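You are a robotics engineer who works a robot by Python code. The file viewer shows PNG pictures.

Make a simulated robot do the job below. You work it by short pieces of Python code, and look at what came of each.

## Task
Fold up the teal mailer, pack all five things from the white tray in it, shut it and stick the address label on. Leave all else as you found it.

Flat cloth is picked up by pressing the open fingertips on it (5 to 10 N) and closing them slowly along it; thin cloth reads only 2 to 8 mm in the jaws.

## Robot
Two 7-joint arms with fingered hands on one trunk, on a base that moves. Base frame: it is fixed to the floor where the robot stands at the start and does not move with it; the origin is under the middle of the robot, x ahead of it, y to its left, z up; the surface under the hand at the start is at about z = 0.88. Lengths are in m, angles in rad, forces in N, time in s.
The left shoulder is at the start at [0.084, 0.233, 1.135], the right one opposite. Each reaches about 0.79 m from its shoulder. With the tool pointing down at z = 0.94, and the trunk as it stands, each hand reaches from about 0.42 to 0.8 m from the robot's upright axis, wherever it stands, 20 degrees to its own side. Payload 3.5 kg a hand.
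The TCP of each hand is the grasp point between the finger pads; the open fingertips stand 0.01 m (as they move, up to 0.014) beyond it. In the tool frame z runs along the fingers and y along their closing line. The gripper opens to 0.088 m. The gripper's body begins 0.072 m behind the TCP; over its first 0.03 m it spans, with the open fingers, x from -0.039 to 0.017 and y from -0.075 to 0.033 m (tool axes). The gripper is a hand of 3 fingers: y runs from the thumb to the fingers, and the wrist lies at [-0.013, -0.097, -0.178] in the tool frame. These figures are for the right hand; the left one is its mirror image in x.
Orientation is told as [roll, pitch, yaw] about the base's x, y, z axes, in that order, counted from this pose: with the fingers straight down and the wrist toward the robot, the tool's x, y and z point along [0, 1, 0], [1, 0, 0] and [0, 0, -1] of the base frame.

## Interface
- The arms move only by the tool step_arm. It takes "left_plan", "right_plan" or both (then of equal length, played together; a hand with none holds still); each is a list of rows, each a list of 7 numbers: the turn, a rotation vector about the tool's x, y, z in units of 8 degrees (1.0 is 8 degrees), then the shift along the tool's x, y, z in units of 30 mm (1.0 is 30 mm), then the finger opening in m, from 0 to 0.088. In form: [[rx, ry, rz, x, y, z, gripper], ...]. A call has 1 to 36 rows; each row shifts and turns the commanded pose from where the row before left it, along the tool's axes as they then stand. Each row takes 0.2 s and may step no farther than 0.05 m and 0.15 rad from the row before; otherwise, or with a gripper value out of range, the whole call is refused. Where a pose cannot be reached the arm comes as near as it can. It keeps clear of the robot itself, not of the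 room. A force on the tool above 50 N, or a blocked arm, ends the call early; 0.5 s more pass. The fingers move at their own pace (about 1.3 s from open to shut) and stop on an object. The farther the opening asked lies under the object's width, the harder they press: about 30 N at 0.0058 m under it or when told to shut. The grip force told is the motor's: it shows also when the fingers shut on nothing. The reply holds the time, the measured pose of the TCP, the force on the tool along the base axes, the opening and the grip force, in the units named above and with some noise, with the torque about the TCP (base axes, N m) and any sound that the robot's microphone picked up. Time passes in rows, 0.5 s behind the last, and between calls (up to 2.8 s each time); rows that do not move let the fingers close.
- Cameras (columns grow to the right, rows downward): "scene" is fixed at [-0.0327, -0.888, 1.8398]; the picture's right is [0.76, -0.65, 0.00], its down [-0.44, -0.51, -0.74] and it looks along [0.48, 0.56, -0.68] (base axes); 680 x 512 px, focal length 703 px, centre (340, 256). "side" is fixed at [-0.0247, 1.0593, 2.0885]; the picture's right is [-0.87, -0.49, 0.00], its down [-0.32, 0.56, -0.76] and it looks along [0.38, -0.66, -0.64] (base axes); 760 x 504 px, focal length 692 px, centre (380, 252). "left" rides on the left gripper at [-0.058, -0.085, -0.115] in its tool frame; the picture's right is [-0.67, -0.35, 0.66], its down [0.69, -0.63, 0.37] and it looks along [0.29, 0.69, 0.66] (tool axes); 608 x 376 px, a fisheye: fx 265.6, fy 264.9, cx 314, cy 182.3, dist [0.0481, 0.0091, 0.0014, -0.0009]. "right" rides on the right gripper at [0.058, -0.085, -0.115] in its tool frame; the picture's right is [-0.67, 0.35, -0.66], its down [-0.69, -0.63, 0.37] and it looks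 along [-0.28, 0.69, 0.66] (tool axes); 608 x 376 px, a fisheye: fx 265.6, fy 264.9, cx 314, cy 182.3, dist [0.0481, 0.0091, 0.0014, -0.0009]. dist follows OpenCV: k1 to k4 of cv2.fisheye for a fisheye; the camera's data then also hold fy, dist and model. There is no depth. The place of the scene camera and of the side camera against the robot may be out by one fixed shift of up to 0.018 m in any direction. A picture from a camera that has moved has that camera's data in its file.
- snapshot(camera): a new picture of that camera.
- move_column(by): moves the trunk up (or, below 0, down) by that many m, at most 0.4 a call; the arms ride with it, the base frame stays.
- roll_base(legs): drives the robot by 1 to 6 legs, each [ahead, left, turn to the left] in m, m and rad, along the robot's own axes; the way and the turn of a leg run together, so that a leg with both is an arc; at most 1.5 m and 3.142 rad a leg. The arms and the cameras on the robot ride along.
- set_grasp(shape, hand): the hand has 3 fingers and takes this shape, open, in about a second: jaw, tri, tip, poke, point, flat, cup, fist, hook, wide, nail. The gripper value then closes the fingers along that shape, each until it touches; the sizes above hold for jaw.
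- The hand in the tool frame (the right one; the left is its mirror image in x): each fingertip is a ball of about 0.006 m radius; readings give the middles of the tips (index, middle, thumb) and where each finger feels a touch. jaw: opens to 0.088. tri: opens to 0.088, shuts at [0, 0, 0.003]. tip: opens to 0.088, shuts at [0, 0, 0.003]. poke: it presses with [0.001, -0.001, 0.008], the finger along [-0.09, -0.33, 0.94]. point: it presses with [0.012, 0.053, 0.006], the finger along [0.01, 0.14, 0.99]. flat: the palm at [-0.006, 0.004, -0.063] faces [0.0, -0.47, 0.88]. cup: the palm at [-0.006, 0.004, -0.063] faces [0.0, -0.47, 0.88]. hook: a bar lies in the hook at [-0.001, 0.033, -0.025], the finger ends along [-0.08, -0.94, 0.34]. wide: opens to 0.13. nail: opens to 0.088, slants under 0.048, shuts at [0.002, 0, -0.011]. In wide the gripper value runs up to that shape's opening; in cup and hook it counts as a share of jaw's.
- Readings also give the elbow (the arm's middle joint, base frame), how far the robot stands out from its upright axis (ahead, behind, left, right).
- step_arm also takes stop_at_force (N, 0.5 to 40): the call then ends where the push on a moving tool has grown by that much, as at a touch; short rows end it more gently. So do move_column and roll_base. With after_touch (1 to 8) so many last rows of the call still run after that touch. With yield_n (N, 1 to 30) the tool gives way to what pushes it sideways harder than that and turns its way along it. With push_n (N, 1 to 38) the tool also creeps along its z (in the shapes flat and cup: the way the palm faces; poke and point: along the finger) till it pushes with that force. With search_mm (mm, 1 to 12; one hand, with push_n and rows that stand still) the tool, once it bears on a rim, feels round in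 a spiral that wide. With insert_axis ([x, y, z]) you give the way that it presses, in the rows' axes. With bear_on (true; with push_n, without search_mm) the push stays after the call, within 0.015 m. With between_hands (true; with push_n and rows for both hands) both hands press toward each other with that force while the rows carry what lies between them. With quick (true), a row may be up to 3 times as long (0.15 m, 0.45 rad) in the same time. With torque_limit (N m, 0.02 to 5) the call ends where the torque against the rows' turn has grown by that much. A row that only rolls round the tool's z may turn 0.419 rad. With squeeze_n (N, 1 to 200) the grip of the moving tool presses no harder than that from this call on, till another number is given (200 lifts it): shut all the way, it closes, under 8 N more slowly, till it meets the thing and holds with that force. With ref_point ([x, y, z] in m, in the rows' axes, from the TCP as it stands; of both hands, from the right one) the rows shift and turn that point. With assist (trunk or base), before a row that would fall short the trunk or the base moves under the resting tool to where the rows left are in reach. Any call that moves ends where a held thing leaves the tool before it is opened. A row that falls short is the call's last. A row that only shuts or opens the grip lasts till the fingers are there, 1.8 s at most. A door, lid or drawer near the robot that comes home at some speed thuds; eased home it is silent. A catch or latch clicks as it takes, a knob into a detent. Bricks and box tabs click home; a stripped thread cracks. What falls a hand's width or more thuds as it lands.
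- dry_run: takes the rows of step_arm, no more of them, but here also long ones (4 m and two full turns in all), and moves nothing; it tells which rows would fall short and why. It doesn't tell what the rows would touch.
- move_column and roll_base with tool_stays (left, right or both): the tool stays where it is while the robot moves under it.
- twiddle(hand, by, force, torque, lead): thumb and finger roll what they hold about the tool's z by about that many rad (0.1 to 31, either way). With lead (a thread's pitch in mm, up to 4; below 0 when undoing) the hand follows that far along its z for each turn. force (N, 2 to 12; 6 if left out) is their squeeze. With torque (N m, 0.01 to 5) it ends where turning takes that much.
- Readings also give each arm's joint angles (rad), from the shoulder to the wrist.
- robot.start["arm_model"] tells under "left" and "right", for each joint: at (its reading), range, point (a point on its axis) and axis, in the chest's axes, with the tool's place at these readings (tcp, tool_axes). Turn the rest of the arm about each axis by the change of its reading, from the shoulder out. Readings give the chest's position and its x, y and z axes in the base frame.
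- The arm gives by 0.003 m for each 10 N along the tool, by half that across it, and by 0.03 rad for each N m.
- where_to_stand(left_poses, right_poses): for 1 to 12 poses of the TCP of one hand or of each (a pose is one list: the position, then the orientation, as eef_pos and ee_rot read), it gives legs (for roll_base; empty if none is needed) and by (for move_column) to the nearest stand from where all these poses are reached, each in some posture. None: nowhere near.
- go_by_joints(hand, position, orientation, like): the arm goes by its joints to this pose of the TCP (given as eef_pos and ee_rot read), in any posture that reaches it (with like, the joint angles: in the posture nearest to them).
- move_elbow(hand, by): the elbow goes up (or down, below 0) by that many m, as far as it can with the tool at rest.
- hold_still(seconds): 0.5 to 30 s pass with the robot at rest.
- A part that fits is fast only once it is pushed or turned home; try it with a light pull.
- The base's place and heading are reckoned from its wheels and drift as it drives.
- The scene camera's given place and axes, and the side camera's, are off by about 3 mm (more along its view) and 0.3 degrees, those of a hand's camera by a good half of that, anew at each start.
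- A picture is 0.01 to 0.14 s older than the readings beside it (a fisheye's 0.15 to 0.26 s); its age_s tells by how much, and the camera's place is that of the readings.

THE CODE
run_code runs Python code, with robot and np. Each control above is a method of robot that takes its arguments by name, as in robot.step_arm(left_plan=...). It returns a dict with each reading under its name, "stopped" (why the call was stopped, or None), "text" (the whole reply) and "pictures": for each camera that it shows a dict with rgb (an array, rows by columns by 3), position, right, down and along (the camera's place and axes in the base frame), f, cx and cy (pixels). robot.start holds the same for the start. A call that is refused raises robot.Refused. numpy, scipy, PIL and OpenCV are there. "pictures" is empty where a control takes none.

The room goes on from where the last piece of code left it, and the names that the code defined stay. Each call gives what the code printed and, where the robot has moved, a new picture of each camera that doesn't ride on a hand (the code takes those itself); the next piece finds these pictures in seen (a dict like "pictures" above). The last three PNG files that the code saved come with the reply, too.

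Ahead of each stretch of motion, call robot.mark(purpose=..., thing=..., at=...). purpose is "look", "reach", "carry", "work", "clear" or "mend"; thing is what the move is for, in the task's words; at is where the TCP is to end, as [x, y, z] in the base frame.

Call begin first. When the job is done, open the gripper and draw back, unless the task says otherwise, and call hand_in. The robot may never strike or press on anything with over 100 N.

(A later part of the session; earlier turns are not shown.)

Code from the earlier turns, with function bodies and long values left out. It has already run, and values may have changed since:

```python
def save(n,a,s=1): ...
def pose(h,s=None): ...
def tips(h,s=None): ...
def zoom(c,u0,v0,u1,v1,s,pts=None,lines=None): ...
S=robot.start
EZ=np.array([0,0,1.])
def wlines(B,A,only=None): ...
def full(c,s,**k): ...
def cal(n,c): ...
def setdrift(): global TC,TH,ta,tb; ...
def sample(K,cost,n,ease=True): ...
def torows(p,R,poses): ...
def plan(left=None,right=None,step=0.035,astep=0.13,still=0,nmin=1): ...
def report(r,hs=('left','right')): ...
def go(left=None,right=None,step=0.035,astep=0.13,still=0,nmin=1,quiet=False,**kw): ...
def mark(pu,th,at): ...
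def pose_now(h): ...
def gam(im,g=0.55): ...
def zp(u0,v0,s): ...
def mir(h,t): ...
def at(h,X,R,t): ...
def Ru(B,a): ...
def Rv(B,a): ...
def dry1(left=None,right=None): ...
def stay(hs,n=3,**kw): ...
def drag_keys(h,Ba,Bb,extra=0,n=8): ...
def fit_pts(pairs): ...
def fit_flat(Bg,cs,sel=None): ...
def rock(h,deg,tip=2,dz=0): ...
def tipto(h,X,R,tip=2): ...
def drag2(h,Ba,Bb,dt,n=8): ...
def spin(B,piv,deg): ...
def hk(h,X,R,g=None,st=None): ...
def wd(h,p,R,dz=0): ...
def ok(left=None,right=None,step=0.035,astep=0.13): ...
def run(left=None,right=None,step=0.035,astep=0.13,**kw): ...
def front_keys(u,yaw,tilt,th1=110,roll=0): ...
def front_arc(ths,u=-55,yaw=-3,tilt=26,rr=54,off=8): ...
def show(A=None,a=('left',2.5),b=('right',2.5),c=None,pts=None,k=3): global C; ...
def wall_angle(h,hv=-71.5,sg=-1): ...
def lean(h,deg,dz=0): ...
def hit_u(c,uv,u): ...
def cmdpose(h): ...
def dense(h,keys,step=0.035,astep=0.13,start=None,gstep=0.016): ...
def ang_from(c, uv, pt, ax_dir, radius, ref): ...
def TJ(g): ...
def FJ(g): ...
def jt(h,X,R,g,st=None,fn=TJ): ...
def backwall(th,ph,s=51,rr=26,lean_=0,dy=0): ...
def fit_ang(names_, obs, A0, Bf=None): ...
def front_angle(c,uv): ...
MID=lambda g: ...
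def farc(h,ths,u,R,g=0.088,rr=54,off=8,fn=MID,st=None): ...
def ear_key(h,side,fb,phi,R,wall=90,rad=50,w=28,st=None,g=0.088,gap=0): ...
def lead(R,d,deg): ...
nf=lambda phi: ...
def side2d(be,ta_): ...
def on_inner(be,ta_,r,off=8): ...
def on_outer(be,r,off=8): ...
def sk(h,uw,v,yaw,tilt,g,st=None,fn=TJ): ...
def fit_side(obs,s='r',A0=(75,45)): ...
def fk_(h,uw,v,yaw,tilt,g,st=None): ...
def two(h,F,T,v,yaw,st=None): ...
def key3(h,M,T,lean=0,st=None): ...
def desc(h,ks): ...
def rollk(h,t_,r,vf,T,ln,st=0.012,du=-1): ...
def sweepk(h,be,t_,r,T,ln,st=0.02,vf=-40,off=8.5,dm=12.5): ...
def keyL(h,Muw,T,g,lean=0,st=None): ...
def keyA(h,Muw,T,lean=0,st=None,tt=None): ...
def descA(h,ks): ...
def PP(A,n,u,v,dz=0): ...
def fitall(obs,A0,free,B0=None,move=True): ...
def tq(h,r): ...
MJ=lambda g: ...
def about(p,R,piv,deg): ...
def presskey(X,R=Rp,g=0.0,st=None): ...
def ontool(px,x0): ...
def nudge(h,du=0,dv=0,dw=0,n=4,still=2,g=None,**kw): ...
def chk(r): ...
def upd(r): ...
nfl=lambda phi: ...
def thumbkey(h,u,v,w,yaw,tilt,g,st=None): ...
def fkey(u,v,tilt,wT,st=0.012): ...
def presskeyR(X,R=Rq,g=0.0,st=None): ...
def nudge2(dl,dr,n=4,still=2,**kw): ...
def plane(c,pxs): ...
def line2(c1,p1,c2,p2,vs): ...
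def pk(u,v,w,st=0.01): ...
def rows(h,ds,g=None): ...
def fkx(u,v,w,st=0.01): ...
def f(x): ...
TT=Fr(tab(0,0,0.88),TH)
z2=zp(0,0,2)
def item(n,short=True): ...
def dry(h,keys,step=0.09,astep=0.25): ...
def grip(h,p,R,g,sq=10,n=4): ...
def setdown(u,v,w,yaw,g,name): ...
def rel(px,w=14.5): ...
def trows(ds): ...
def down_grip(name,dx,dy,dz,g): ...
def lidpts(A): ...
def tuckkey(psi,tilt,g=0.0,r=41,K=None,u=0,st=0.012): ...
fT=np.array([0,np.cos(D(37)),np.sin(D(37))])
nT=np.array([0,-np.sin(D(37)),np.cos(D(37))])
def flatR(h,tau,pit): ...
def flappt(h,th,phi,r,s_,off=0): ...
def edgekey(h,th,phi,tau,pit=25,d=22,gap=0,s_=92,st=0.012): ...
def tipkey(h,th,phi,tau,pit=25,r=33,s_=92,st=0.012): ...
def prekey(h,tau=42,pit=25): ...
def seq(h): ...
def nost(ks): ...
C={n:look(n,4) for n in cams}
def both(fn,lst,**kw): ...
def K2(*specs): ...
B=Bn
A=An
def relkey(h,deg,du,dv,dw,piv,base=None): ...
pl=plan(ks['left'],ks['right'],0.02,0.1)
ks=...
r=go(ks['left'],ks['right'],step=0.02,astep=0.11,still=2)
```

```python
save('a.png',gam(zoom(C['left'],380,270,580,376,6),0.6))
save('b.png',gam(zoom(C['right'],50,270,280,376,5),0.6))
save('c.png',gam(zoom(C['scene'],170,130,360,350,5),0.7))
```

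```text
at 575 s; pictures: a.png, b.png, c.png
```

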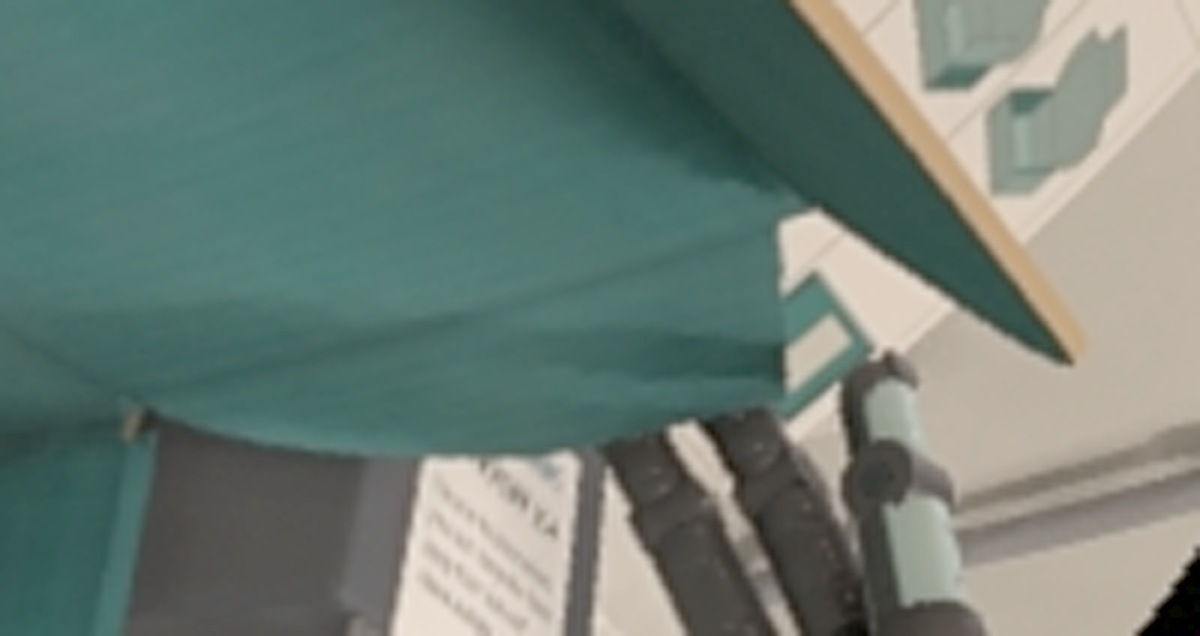

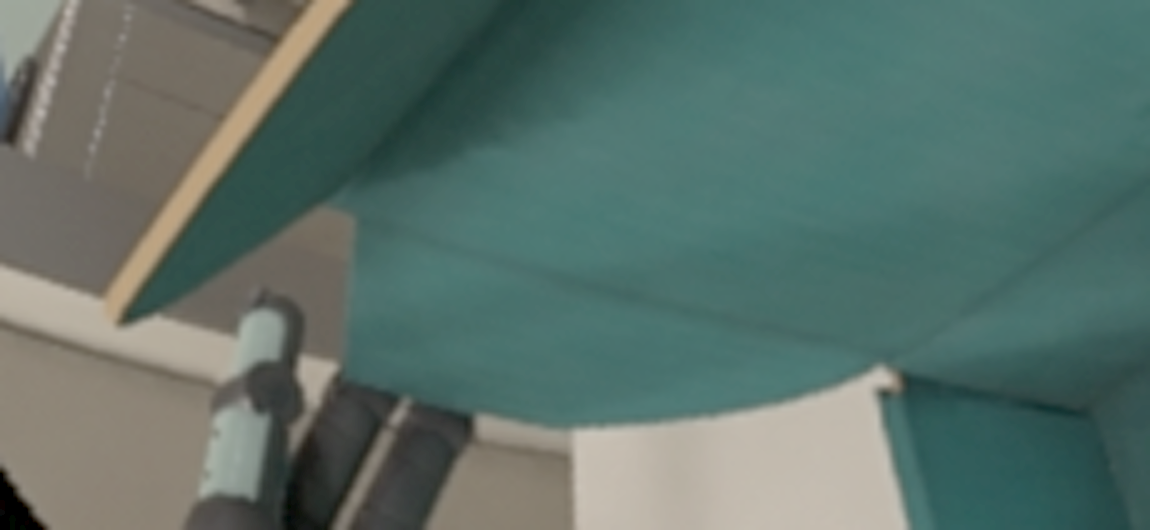

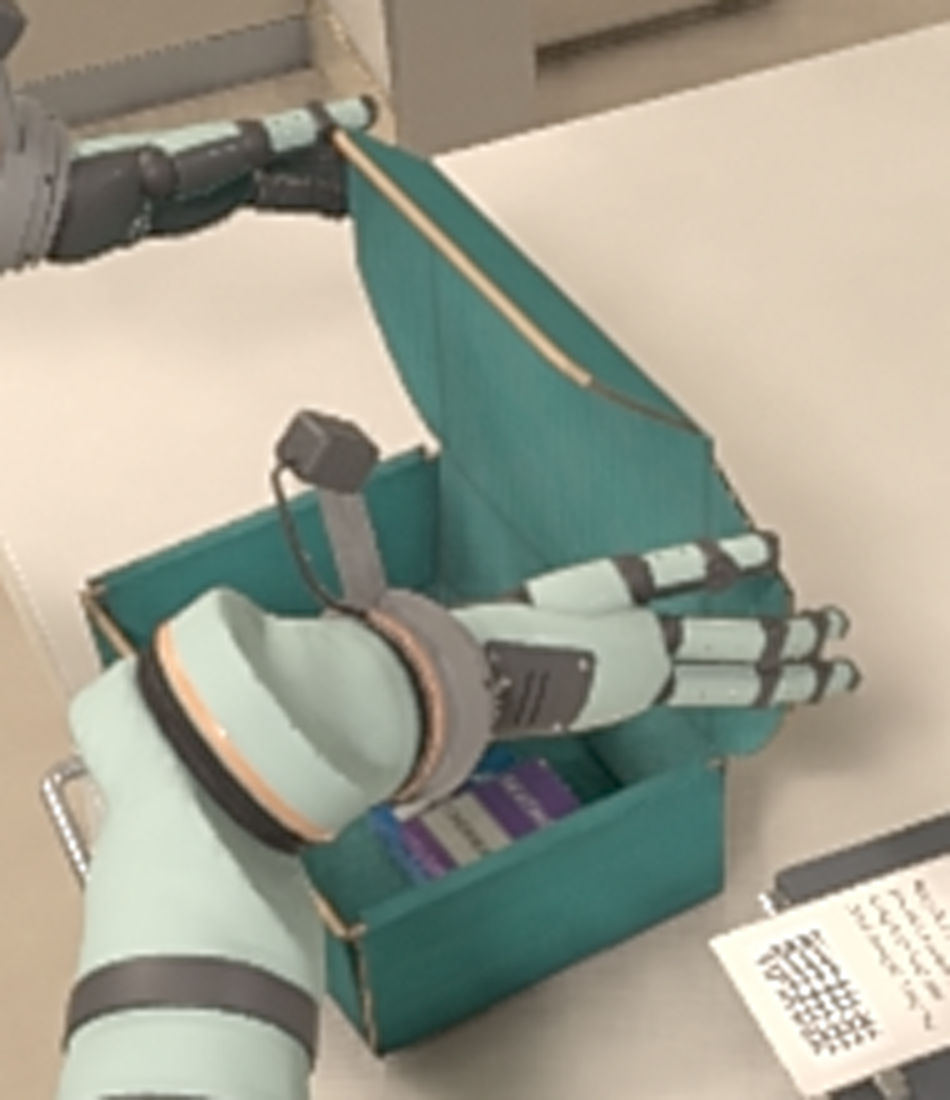

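```python
zl=zp(380,270,6); zr=zp(50,270,5); zs=zp(170,130,5); zd=zp(350,190,6)
obs=[(C['scene'],zs(88,593),('F',-106,-136)),(C['scene'],zs(724,890),('floor',109,73,-3)),(C['scene'],zs(380,1057),('floor',109,-73,-3)),(C['scene'],zs(710,440),('L',97.5,276.5)),(C['scene'],zs(355,930),('F',106,-136)),
(C['scene'],zs(717,765),('B',106,137.5)),(C['scene'],zs(430,452),('B',-106,137.5)),(C['scene'],zs(358,262),('fll',-153,198)),
(C['side'],zd(828,515),('F',106,-136)),(C['side'],zd(228,358),('L',-97.5,276.5)),
(C['right'],z2(516,309),('L',97.5,276.5,1.5)),(C['right'],z2(741,470),('B',106,137.5)),(C['right'],zr(895,378),('B',-106,137.5)),(C['right'],zr(347,372),('fll',-153,250,1.5)),(C['right'],zr(562,429),('fll',-153,198,1.5)),(C['right'],zr(355,217),('fll',-97.5,270,1.5)),
(C['left'],z2(740,320),('L',-97.5,276.5)),(C['left'],z2(506,486),('B',-106,137.5)),(C['left'],zl(135,420),('B',106,137.5)),(C['left'],zl(783,402),('flr',153,250,1.5)),(C['left'],zl(545,455),('flr',153,198,1.5)),(C['left'],zl(778,222),('flr',97.5,270,1.5))]
Bn,An=fitall(obs,A,['F','B','L','flr','fll'])
print(TT.inv(Bn.o), np.degrees(Bn.hd-TT.hd))
```

```text
shift [1.5 0.7 0.6] {'F': np.float64(85.5), 'B': np.float64(88.7), 'L': np.float64(-2.0), 'flr': np.float64(1.1), 'fll': np.float64(4.5)} res [[-1.3, -2.3], [0.2, -0.6], [-0.5, -0.5], [0.6, -2.3], [-1.7, -1.2], [-0.1, -3.1], [-0.3, -2.8], [-0.3, -1.2], [-1.7, -0.4], [-2.8, 0.3], [-1.2, -3.5], [-1.0, -1.7], [-2.1, -0.5], [-1.2, 0.1], [-0.6, -0.1], [-0.7, -1.6], [-1.9, 4.0], [1.1, 2.1], [0.8, 2.3], [-0.8, -1.3], [-3.2, 1.5], [-2.0, 2.8]]
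[388.0759 104.7364   0.    ] 8.629401515244151
at 575 s; pictures: none, as the robot has not moved
```

```python
r=nudge2((3,-9,-2),(-3,-9,-2),n=7,still=2)
show(A,a=('left',2),b=('right',2),c=('scene',170,130,360,350,5))
```

```text
left tcp [-90.4  36.1 169.6] yaw 36.0 tilt -19.7 roll -74.0 F [-7.9  0.5  1.4] g 0.0 0.2 tips [[-153.5, 91.7, 156.3], [-152.9, 92.1, 135.3], [-147.7, 67.4, 193.8]]
right tcp [ 86.7  32.  169.6] yaw -39.3 tilt -19.3 roll 74.1 F [10.2  1.6  1.6] g 0.0 0.0 tips [[153.2, 84.6, 157.0], [151.9, 84.2, 135.9], [146.1, 60.0, 195.7]]
  | left_mean force: [1.26, 8.54, 1.65]
  | left_touch: [[-0.0087, 0.0562, -0.0405], [0.009, 0.0626, -0.0342], -]
  | right_mean force: [-0.95, -9.78, 2.08]
  | right_touch: [[0.0098, 0.067, -0.0295], [-0.0088, 0.0738, -0.0251], -]
  | left joints allow a turn about the tool's z of: [1.396, -0.698]
  | right joints allow a turn about the tool's z of: [0.524, -5.934]
(array([-8.6,  0. ,  1.6]), array([0.08, 0.11, 0.23])) (array([9.8, 0.5, 2.1]), array([ 0.08, -0.26, -0.33]))
at 578 s; pictures: scene, side, a.png, b.png, c.png
```

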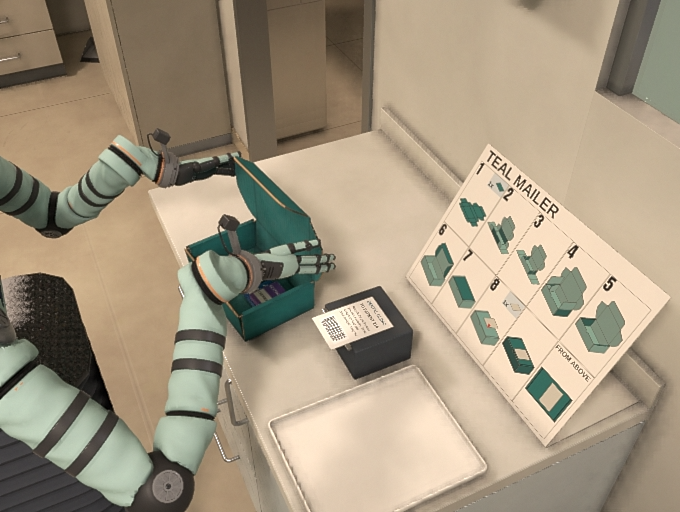

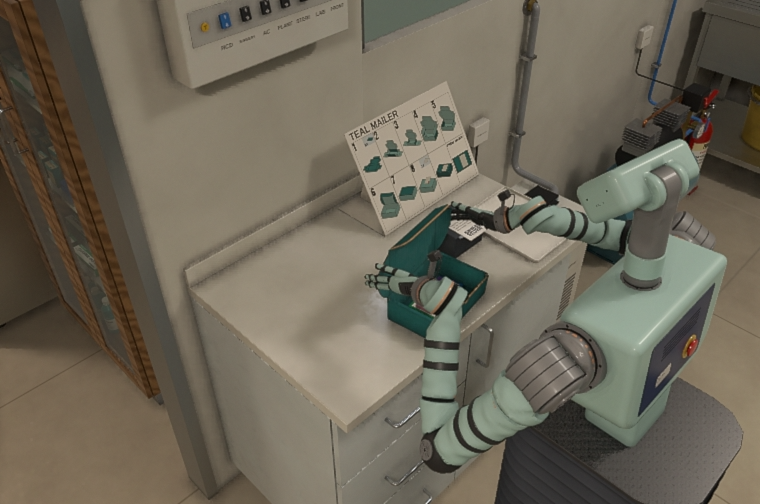

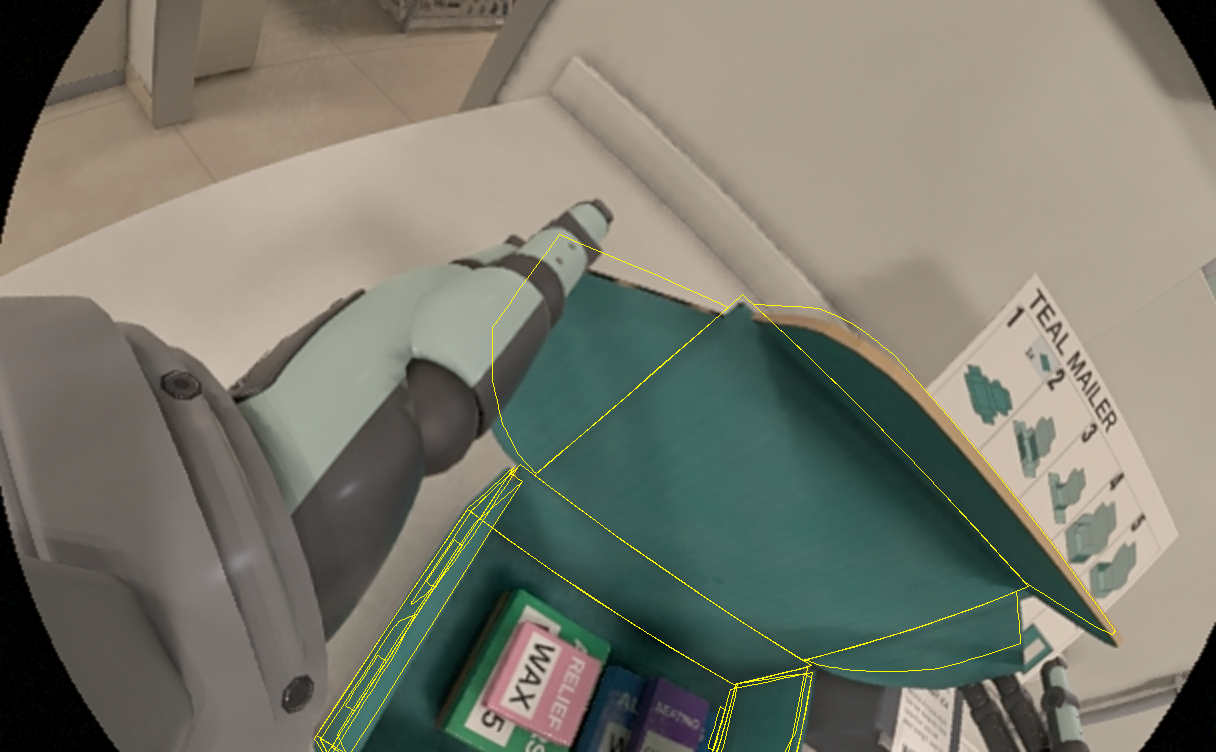

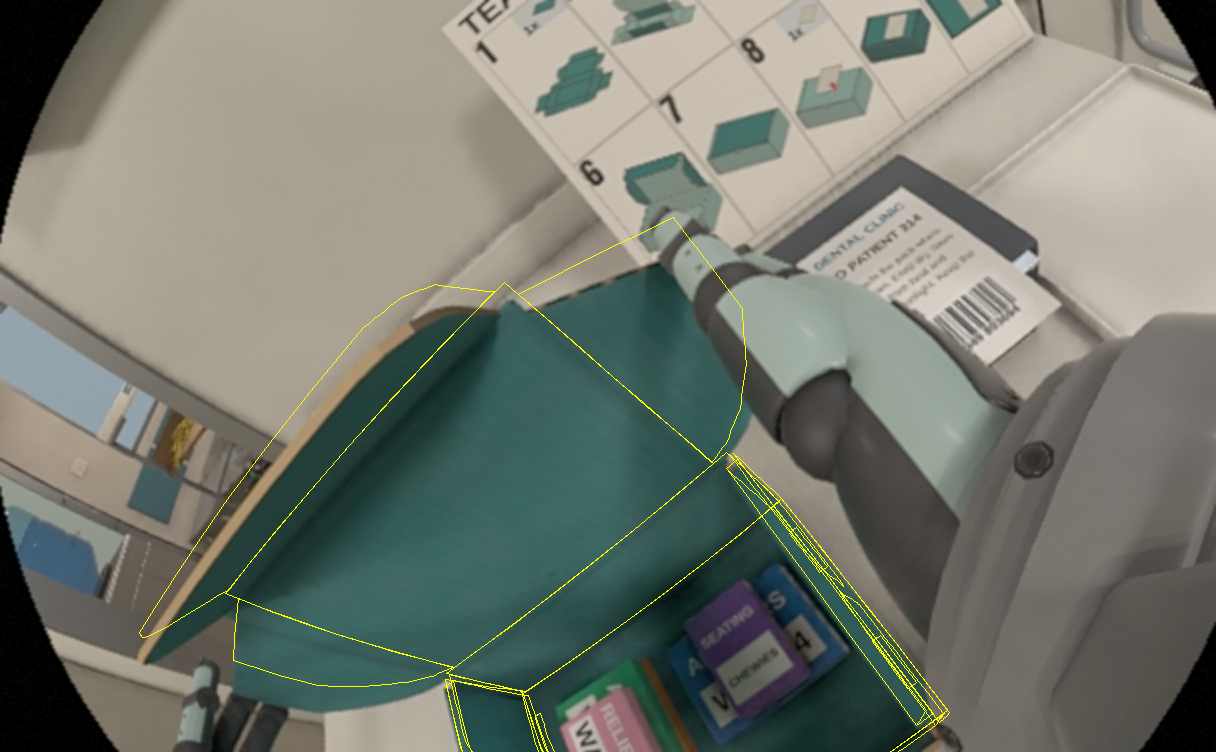

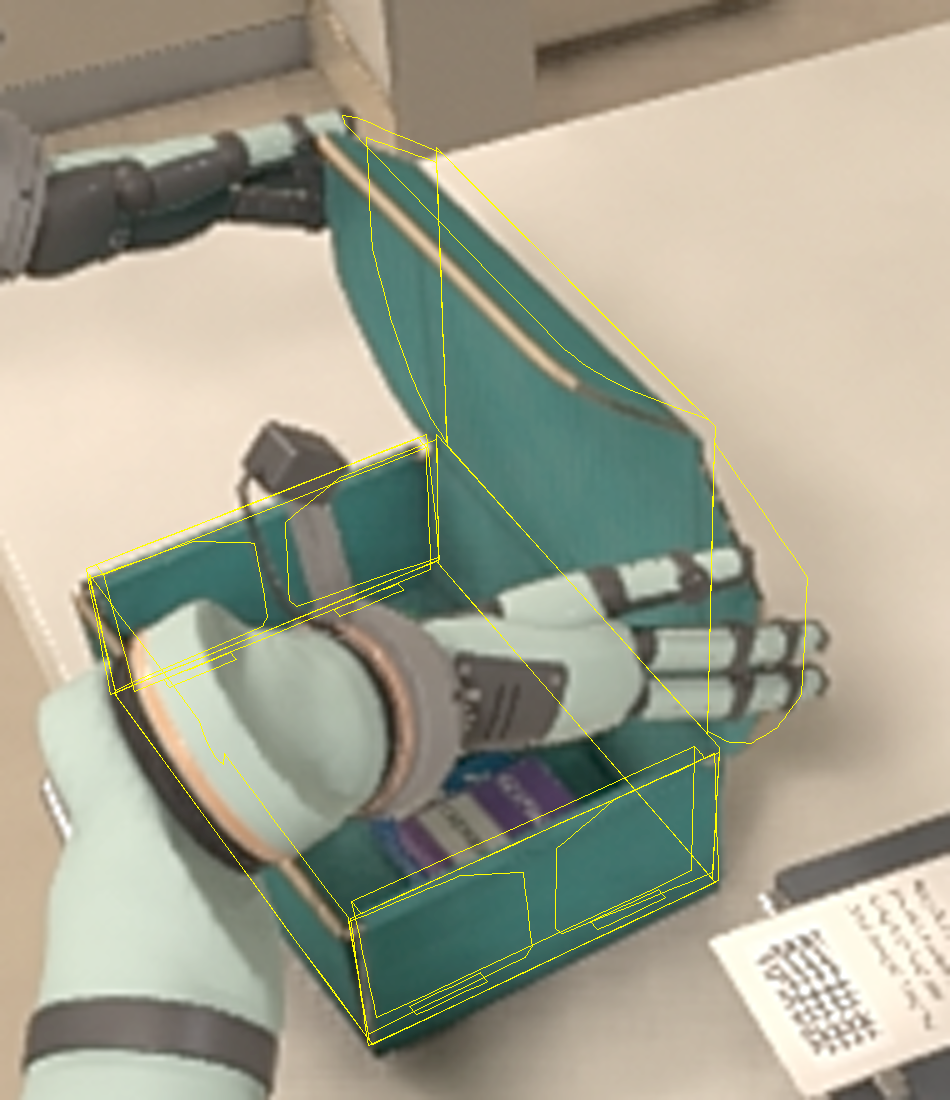

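```python
pl={}
for h,s in (('left',1),('right',-1)):
    pl[h+'_plan']=rows(h,[(s*0.8,-1.5,0)]*3+[(s*1.2,-1.5,0.4)]*4+[(0,0,0)]*2)
r=upd(robot.step_arm(**pl)); report(r); print(tq('left',r),tq('right',r))
show(A,a=('left',2),b=('right',2),c=('scene',170,130,360,350,5))
```

```text
left tcp [-79.9  26.1 169.5] yaw 35.7 tilt -19.7 roll -74.2 F [-3.4 -0.2  0.5] g 0.0 0.0 tips [[-139.8, 81.5, 155.7], [-143.8, 82.2, 135.8], [-137.1, 57.6, 193.6]]
right tcp [ 75.2  20.4 171.1] yaw -38.6 tilt -19.5 roll 74.2 F [ 4.  -1.   1.9] g 0.0807 0.1 tips [[137.2, 73.9, 158.8], [140.1, 73.1, 137.0], [134.5, 49.0, 196.9]]
  | left_mean force: [-0.31, 4.3, 2.61]
  | left_touch: [[-0.0101, 0.0513, -0.0369], -, -]
  | right_mean force: [-0.34, -3.07, 1.49]
  | right_touch: [[0.0101, 0.0644, -0.029], -, -]
  | left joints allow a turn about the tool's z of: [1.396, -0.524]
  | right joints allow a turn about the tool's z of: [0.524, -5.934]
(array([-4.2, -0.9,  2.6]), array([0.09, 0.12, 0.1 ])) (array([3.1, 0.1, 1.5]), array([ 0.05, -0.09, -0.12]))
at 580 s; pictures: scene, side, a.png, b.png, c.png
```

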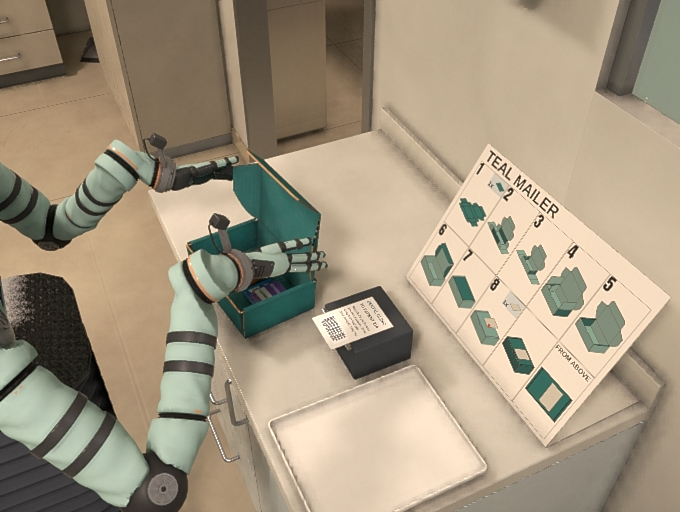

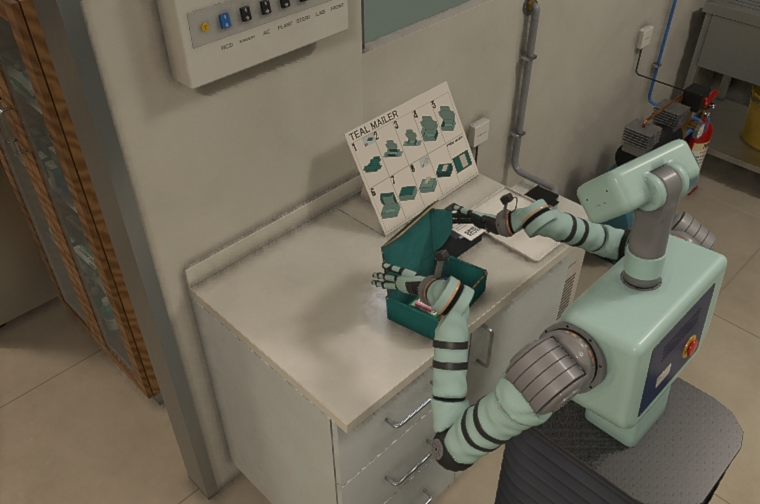

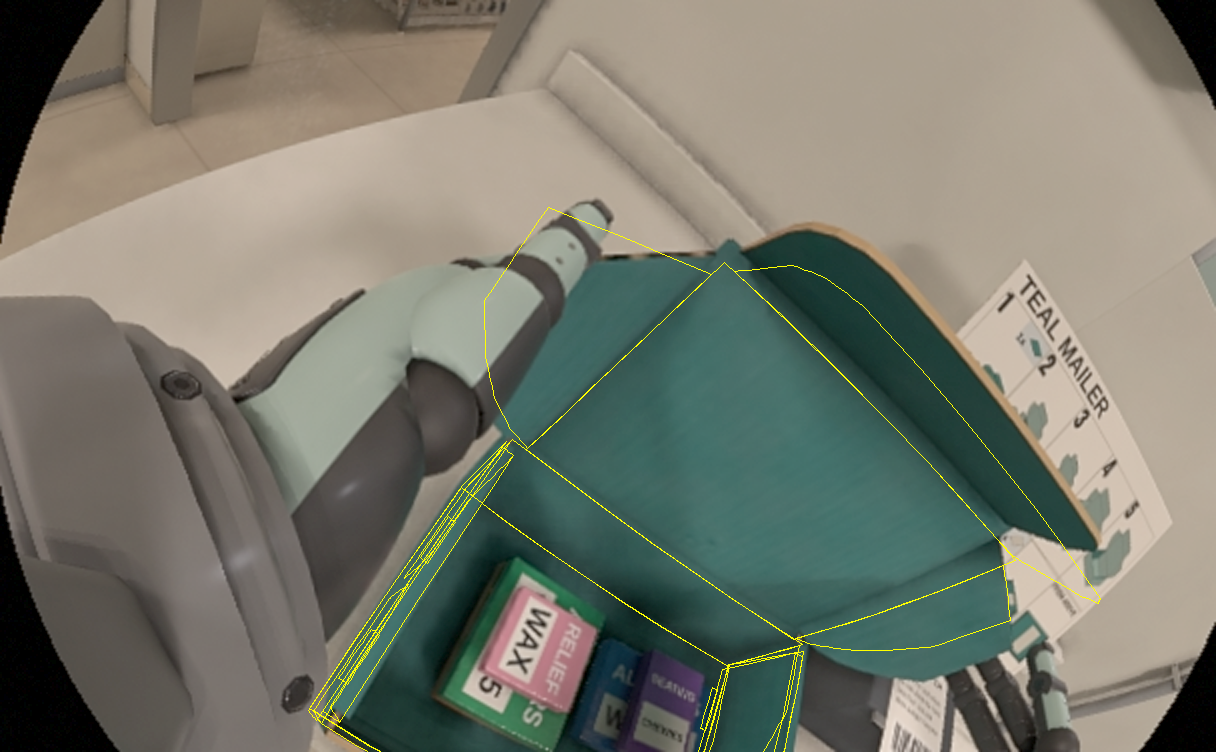

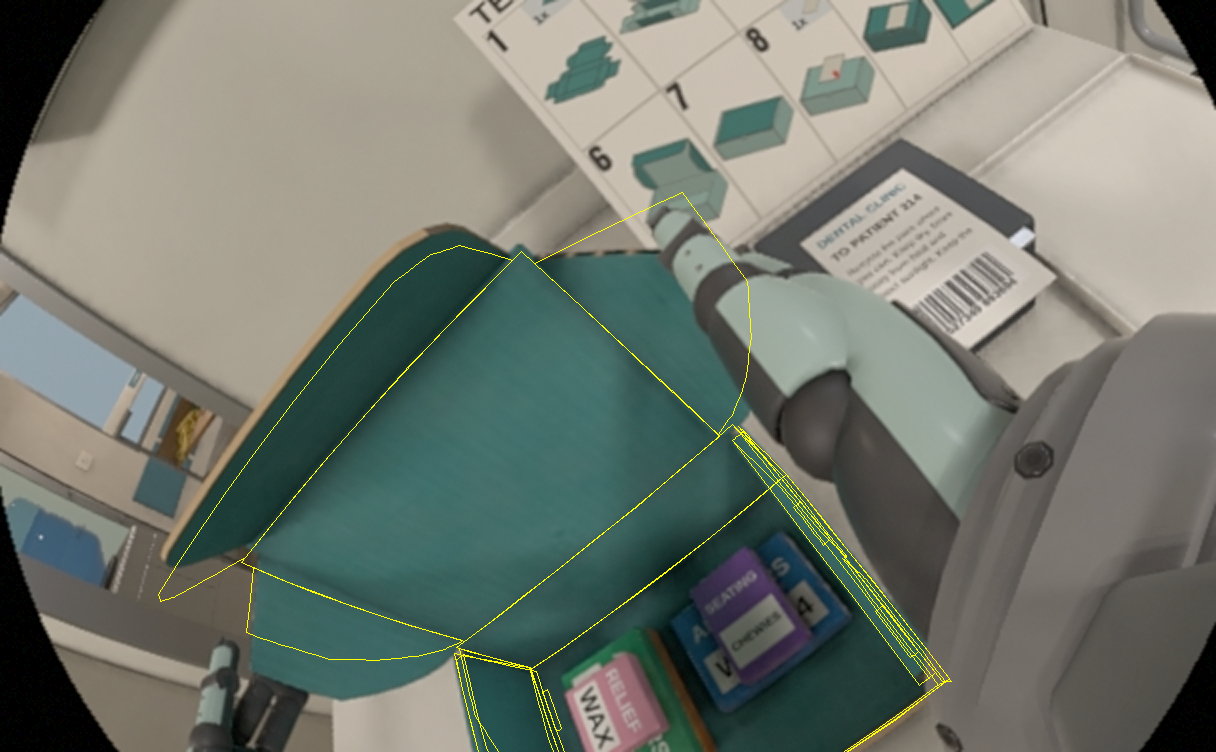

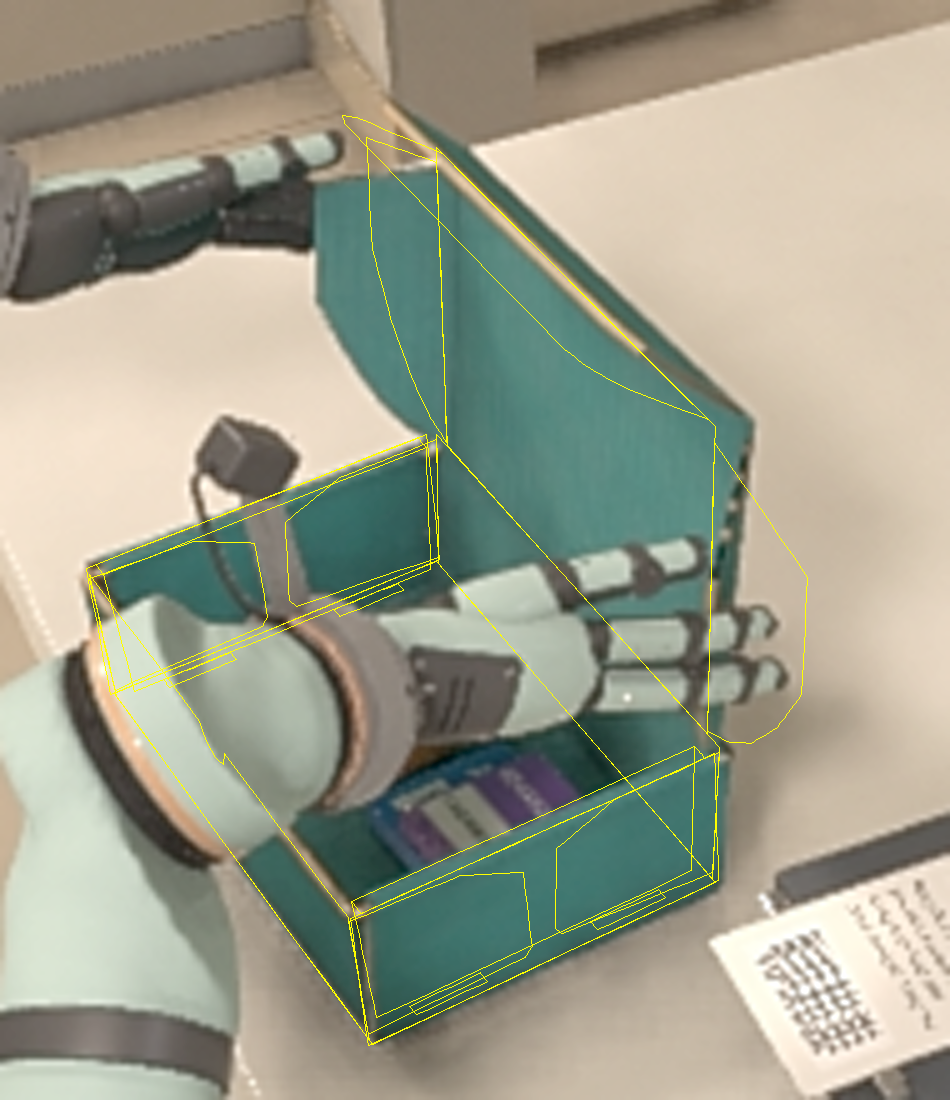

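```python
zs=zp(170,130,5)
obs=[(C['scene'],zs(92,570),('F',-106,-136)),(C['scene'],zs(724,885),('floor',109,73,-3)),(C['scene'],zs(372,1047),('floor',109,-73,-3)),(C['scene'],zs(752,423),('L',97.5,276.5)),(C['scene'],zs(355,912),('F',106,-136)),
(C['scene'],zs(724,755),('B',106,137.5)),(C['scene'],zs(318,303),('fll',-153,198)),(C['scene'],zs(315,182),('fll',-153,250)),
(C['right'],z2(519,244),('L',97.5,276.5,1.5)),(C['right'],z2(739,428),('B',106,137.5)),(C['right'],z2(455,648),('B',-106,137.5)),(C['right'],z2(251,672),('fll',-153,250,1.5)),(C['right'],z2(345,699),('fll',-153,198,1.5)),(C['right'],z2(257,556),('fll',-97.5,270,1.5)),
(C['left'],z2(730,239),('L',-97.5,276.5)),(C['left'],z2(505,437),('B',-106,137.5)),(C['left'],z2(800,642),('B',106,137.5)),(C['left'],z2(1011,650),('flr',153,250,1.5)),(C['left'],z2(940,679),('flr',153,198,1.5)),(C['left'],z2(1001,538),('flr',97.5,270,1.5))]
A1=dict(A); A1.update(flr=45,fll=45,L=-7)
Bn,An=fitall(obs,A1,['F','B','L','flr','fll'])
print(TT.inv(Bn.o), np.degrees(Bn.hd-TT.hd)); B=Bn; A=An
for h in ('left','right'): print(h,B.inv(tips(h)).round(1).tolist())
for q in (('flr',153,250),('flr',153,198),('fll',-153,250),('fll',-153,198),('L',0,137.5),('L',0,276.5)): print(q,PP(A,*q).round(1))
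```

```text
shift [-0.7  2.1 -0.1] {'F': np.float64(89.1), 'B': np.float64(88.3), 'L': np.float64(-7.2), 'flr': np.float64(29.3), 'fll': np.float64(56.1)} res [[0.5, 0.0], [-0.1, -0.1], [0.3, 0.4], [-0.9, -1.6], [-0.3, 0.2], [-1.6, -1.7], [-1.8, -0.7], [-0.1, 0.1], [-1.9, -1.2], [-3.6, -0.9], [-0.0, 0.3], [-0.5, -1.3], [-0.5, 2.6], [0.6, -4.2], [-1.3, 3.6], [2.9, 0.8], [0.6, 1.6], [0.9, -2.2], [-6.6, 0.6], [-1.8, 3.5]]
[385.6408 105.805    0.    ] 7.981954097182014
left [[-139.1, 79.3, 155.7], [-143.1, 80.0, 135.8], [-136.5, 55.3, 193.6]]
right [[137.8, 72.0, 158.8], [140.8, 71.1, 137.0], [135.2, 47.0, 196.9]]
('flr', 153, 250) [145.9  64.1 184.3]
('flr', 153, 198) [145.9  56.  133. ]
('fll', -153, 250) [-128.4   45.5  187.3]
('fll', -153, 198) [-128.4   37.4  135.9]
('L', 0, 137.5) [ 0.  73.5 69. ]
('L', 0, 276.5) [  0.   95.1 206.3]
at 580 s; pictures: none, as the robot has not moved
```

```python
pl={'left_plan':rows('left',[(-3,1.5,0.5)]+[(-4.5,2,0.6)]*4+[(-1,-7,5),(0,-7,5),(0,0,0)]),
    'right_plan':rows('right',[(3,1.5,0.5)]+[(4.5,2,0.6)]*4+[(1,0,4),(0,0,3),(0,0,0)])}
mark('mend','lid flaps of the teal mailer',pose('right')[0]+B.u*0.022+B.v*0.01+EZ*0.01)
r=upd(robot.step_arm(**pl)); report(r); print(tq('left',r),tq('right',r))
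show(None,a=('left',2),b=('right',2),c=('scene',170,130,360,350,5))
```

```text
left tcp [-99.2  20.6 184.3] yaw 35.5 tilt -20.0 roll -74.3 F [ 0.3 -0.3  0. ] g 0.0 0.1 tips [[-160.5, 77.1, 170.7], [-162.7, 76.9, 150.2], [-156.4, 52.4, 208.1]]
right tcp [ 97.   28.7 181.1] yaw -38.5 tilt -19.7 roll 74.3 F [0.6 0.5 0.7] g 0.0 0.1 tips [[161.6, 81.7, 168.2], [161.7, 81.6, 146.8], [156.3, 57.5, 206.8]]
  | left joints allow a turn about the tool's z of: [5.76, -0.524]
  | right joints allow a turn about the tool's z of: [0.524, -5.934]
(array([ 0.3, -0.3,  0. ]), array([ 0.01, -0.04, -0.03])) (array([0.6, 0.5, 0.7]), array([-0.03, -0.01,  0.  ]))
at 582 s; pictures: scene, side, a.png, b.png, c.png
```

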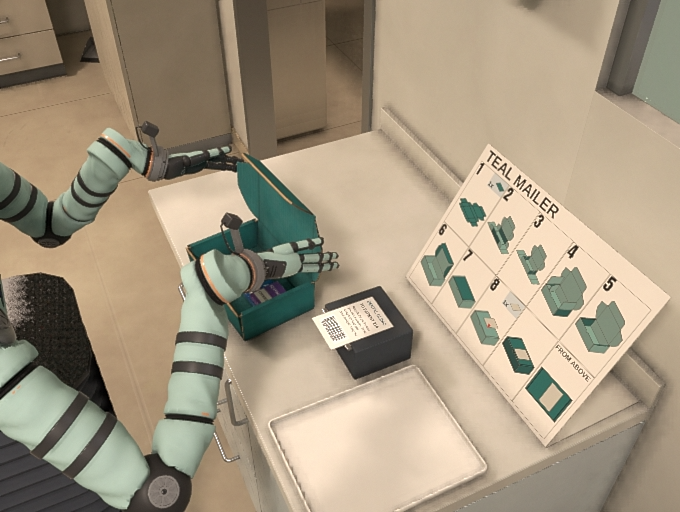

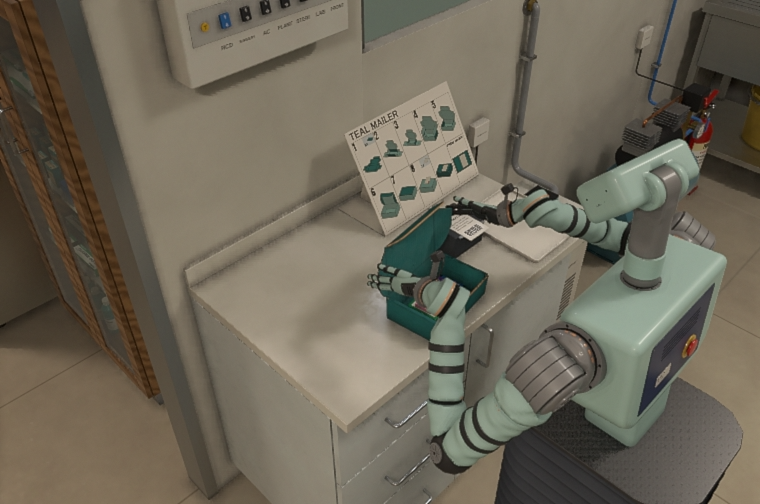

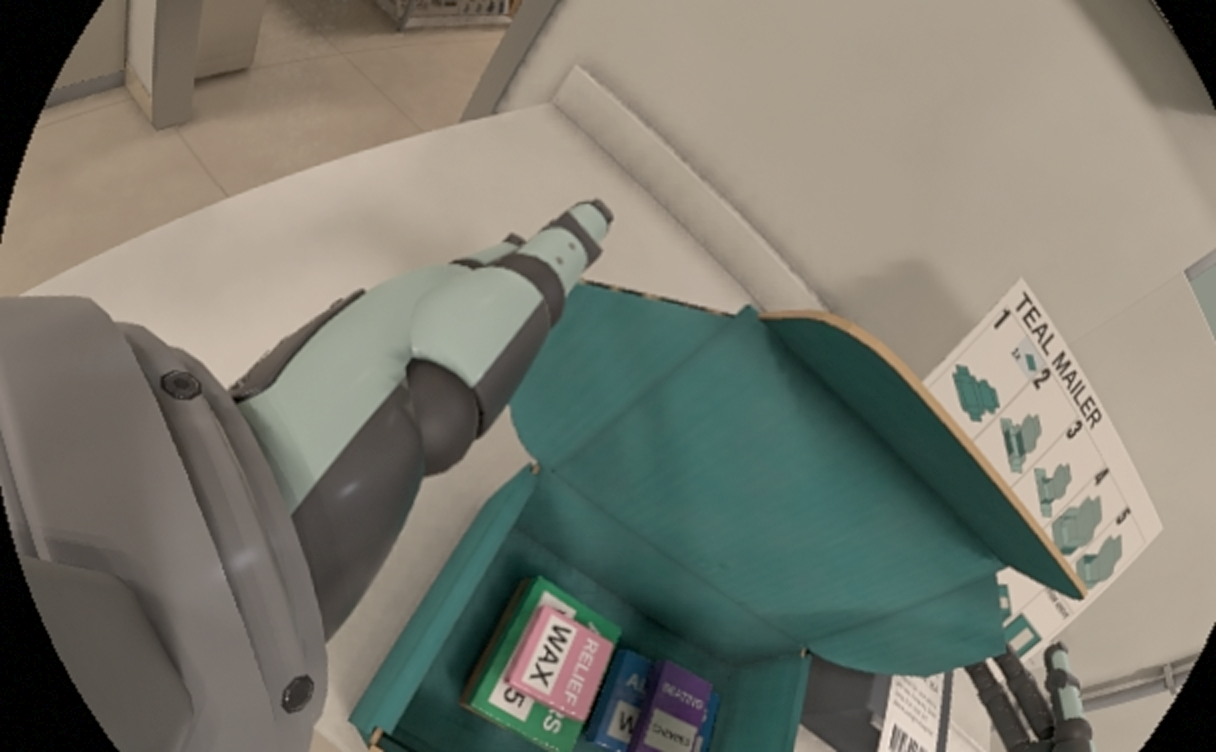

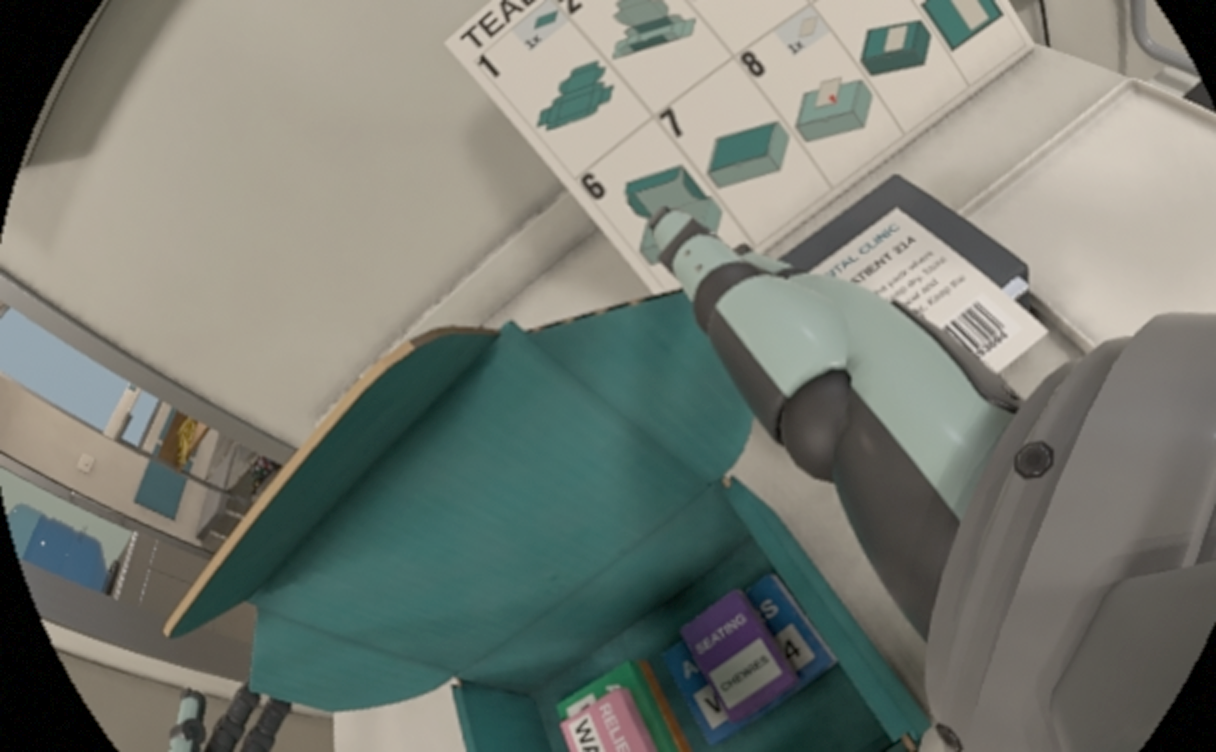

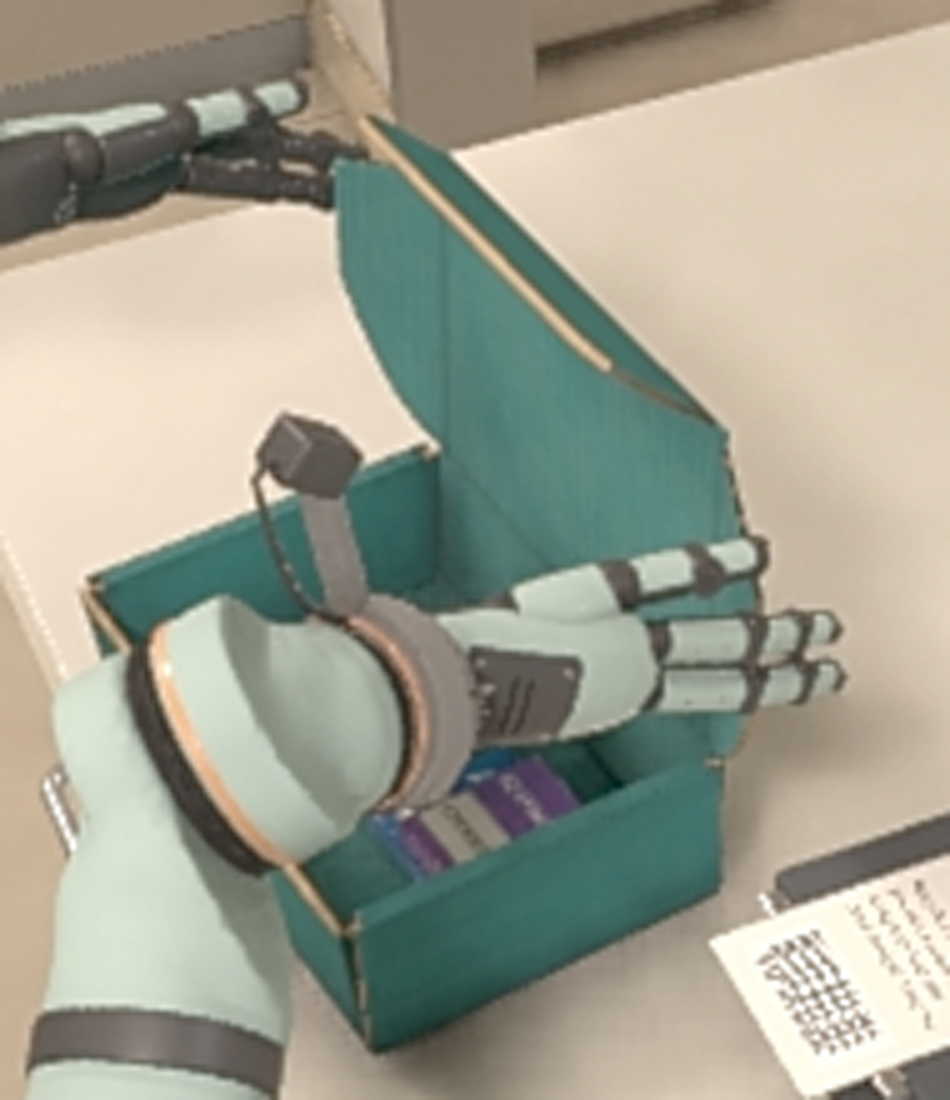

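```python
zs=zp(170,130,5)
obs=[(C['scene'],zs(88,591),('F',-106,-136)),(C['scene'],zs(721,889),('floor',109,73,-3)),(C['scene'],zs(375,1054),('floor',109,-73,-3)),(C['scene'],zs(726,430),('L',97.5,276.5)),(C['scene'],zs(350,930),('F',106,-136)),
(C['scene'],zs(716,764),('B',106,137.5)),(C['scene'],zs(430,451),('B',-106,137.5)),(C['scene'],zs(340,275),('fll',-153,198)),(C['scene'],zs(335,160),('fll',-153,250)),
(C['right'],z2(509,321),('L',97.5,276.5,1.5)),(C['right'],z2(728,482),('B',106,137.5)),(C['right'],z2(456,682),('B',-106,137.5)),(C['right'],z2(251,690),('fll',-153,250,1.5)),(C['right'],z2(330,712),('fll',-153,198,1.5)),(C['right'],z2(257,604),('fll',-97.5,270,1.5)),
(C['left'],z2(749,306),('L',-97.5,276.5)),(C['left'],z2(535,467),('B',-106,137.5)),(C['left'],z2(804,653),('B',106,137.5)),(C['left'],z2(1005,651),('flr',153,250,1.5)),(C['left'],z2(938,674),('flr',153,198,1.5)),(C['left'],z2(997,573),('flr',97.5,270,1.5))]
A1=dict(A); A1.update(flr=22,fll=22,L=-2)
Bn,An=fitall(obs,A1,['F','B','L','flr','fll'])
print(TT.inv(Bn.o), np.degrees(Bn.hd-TT.hd)); B=Bn; A=An
for h in ('left','right'): print(h,B.inv(tips(h)).round(1).tolist())
for q in (('flr',153,250),('flr',153,198),('fll',-153,250),('fll',-153,198),('L',0,137.5),('L',0,276.5)): print(q,PP(A,*q).round(1))
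L=wlines(B,A); P=np.concatenate([tips('left'),tips('right')])
save('a.png',gam(full(C['left'],2,lines=L,pts=P),0.7));save('b.png',gam(full(C['right'],2,lines=L,pts=P),0.7));save('c.png',gam(zoom(C['scene'],170,130,360,350,5,lines=L,pts=P),0.7))
```

```text
shift [ 1.7 -0.2 -0.4] {'F': np.float64(85.2), 'B': np.float64(91.2), 'L': np.float64(-7.8), 'flr': np.float64(11.3), 'fll': np.float64(21.6)} res [[-0.4, -3.0], [0.7, 0.0], [-0.4, -0.4], [-0.0, -0.6], [-1.8, -1.6], [-1.4, -1.9], [-0.0, -2.4], [-1.0, -1.5], [0.1, -1.5], [-1.6, -4.2], [-0.9, -4.2], [-1.6, -1.2], [-2.5, -0.8], [0.3, 1.3], [-1.1, -1.4], [-1.9, 3.5], [-0.1, 2.4], [0.7, 2.7], [-0.9, -1.2], [-6.4, 1.1], [-2.0, 3.1]]
[387.3786 105.8321   0.    ] 7.600402877490913
left [[-162.8, 76.2, 170.7], [-165.0, 76.1, 150.2], [-158.5, 51.6, 208.1]]
right [[159.3, 83.0, 168.2], [159.4, 82.8, 146.8], [154.2, 58.7, 206.8]]
('flr', 153, 250) [151.9  72.2 182. ]
('flr', 153, 198) [151.9  66.2 130.3]
('fll', -153, 250) [-149.1   62.7  183.1]
('fll', -153, 198) [-149.1   56.7  131.4]
('L', 0, 137.5) [ 0.  70.1 69. ]
('L', 0, 276.5) [  0.   86.  207.1]
at 582 s; pictures: a.png, b.png, c.png
```

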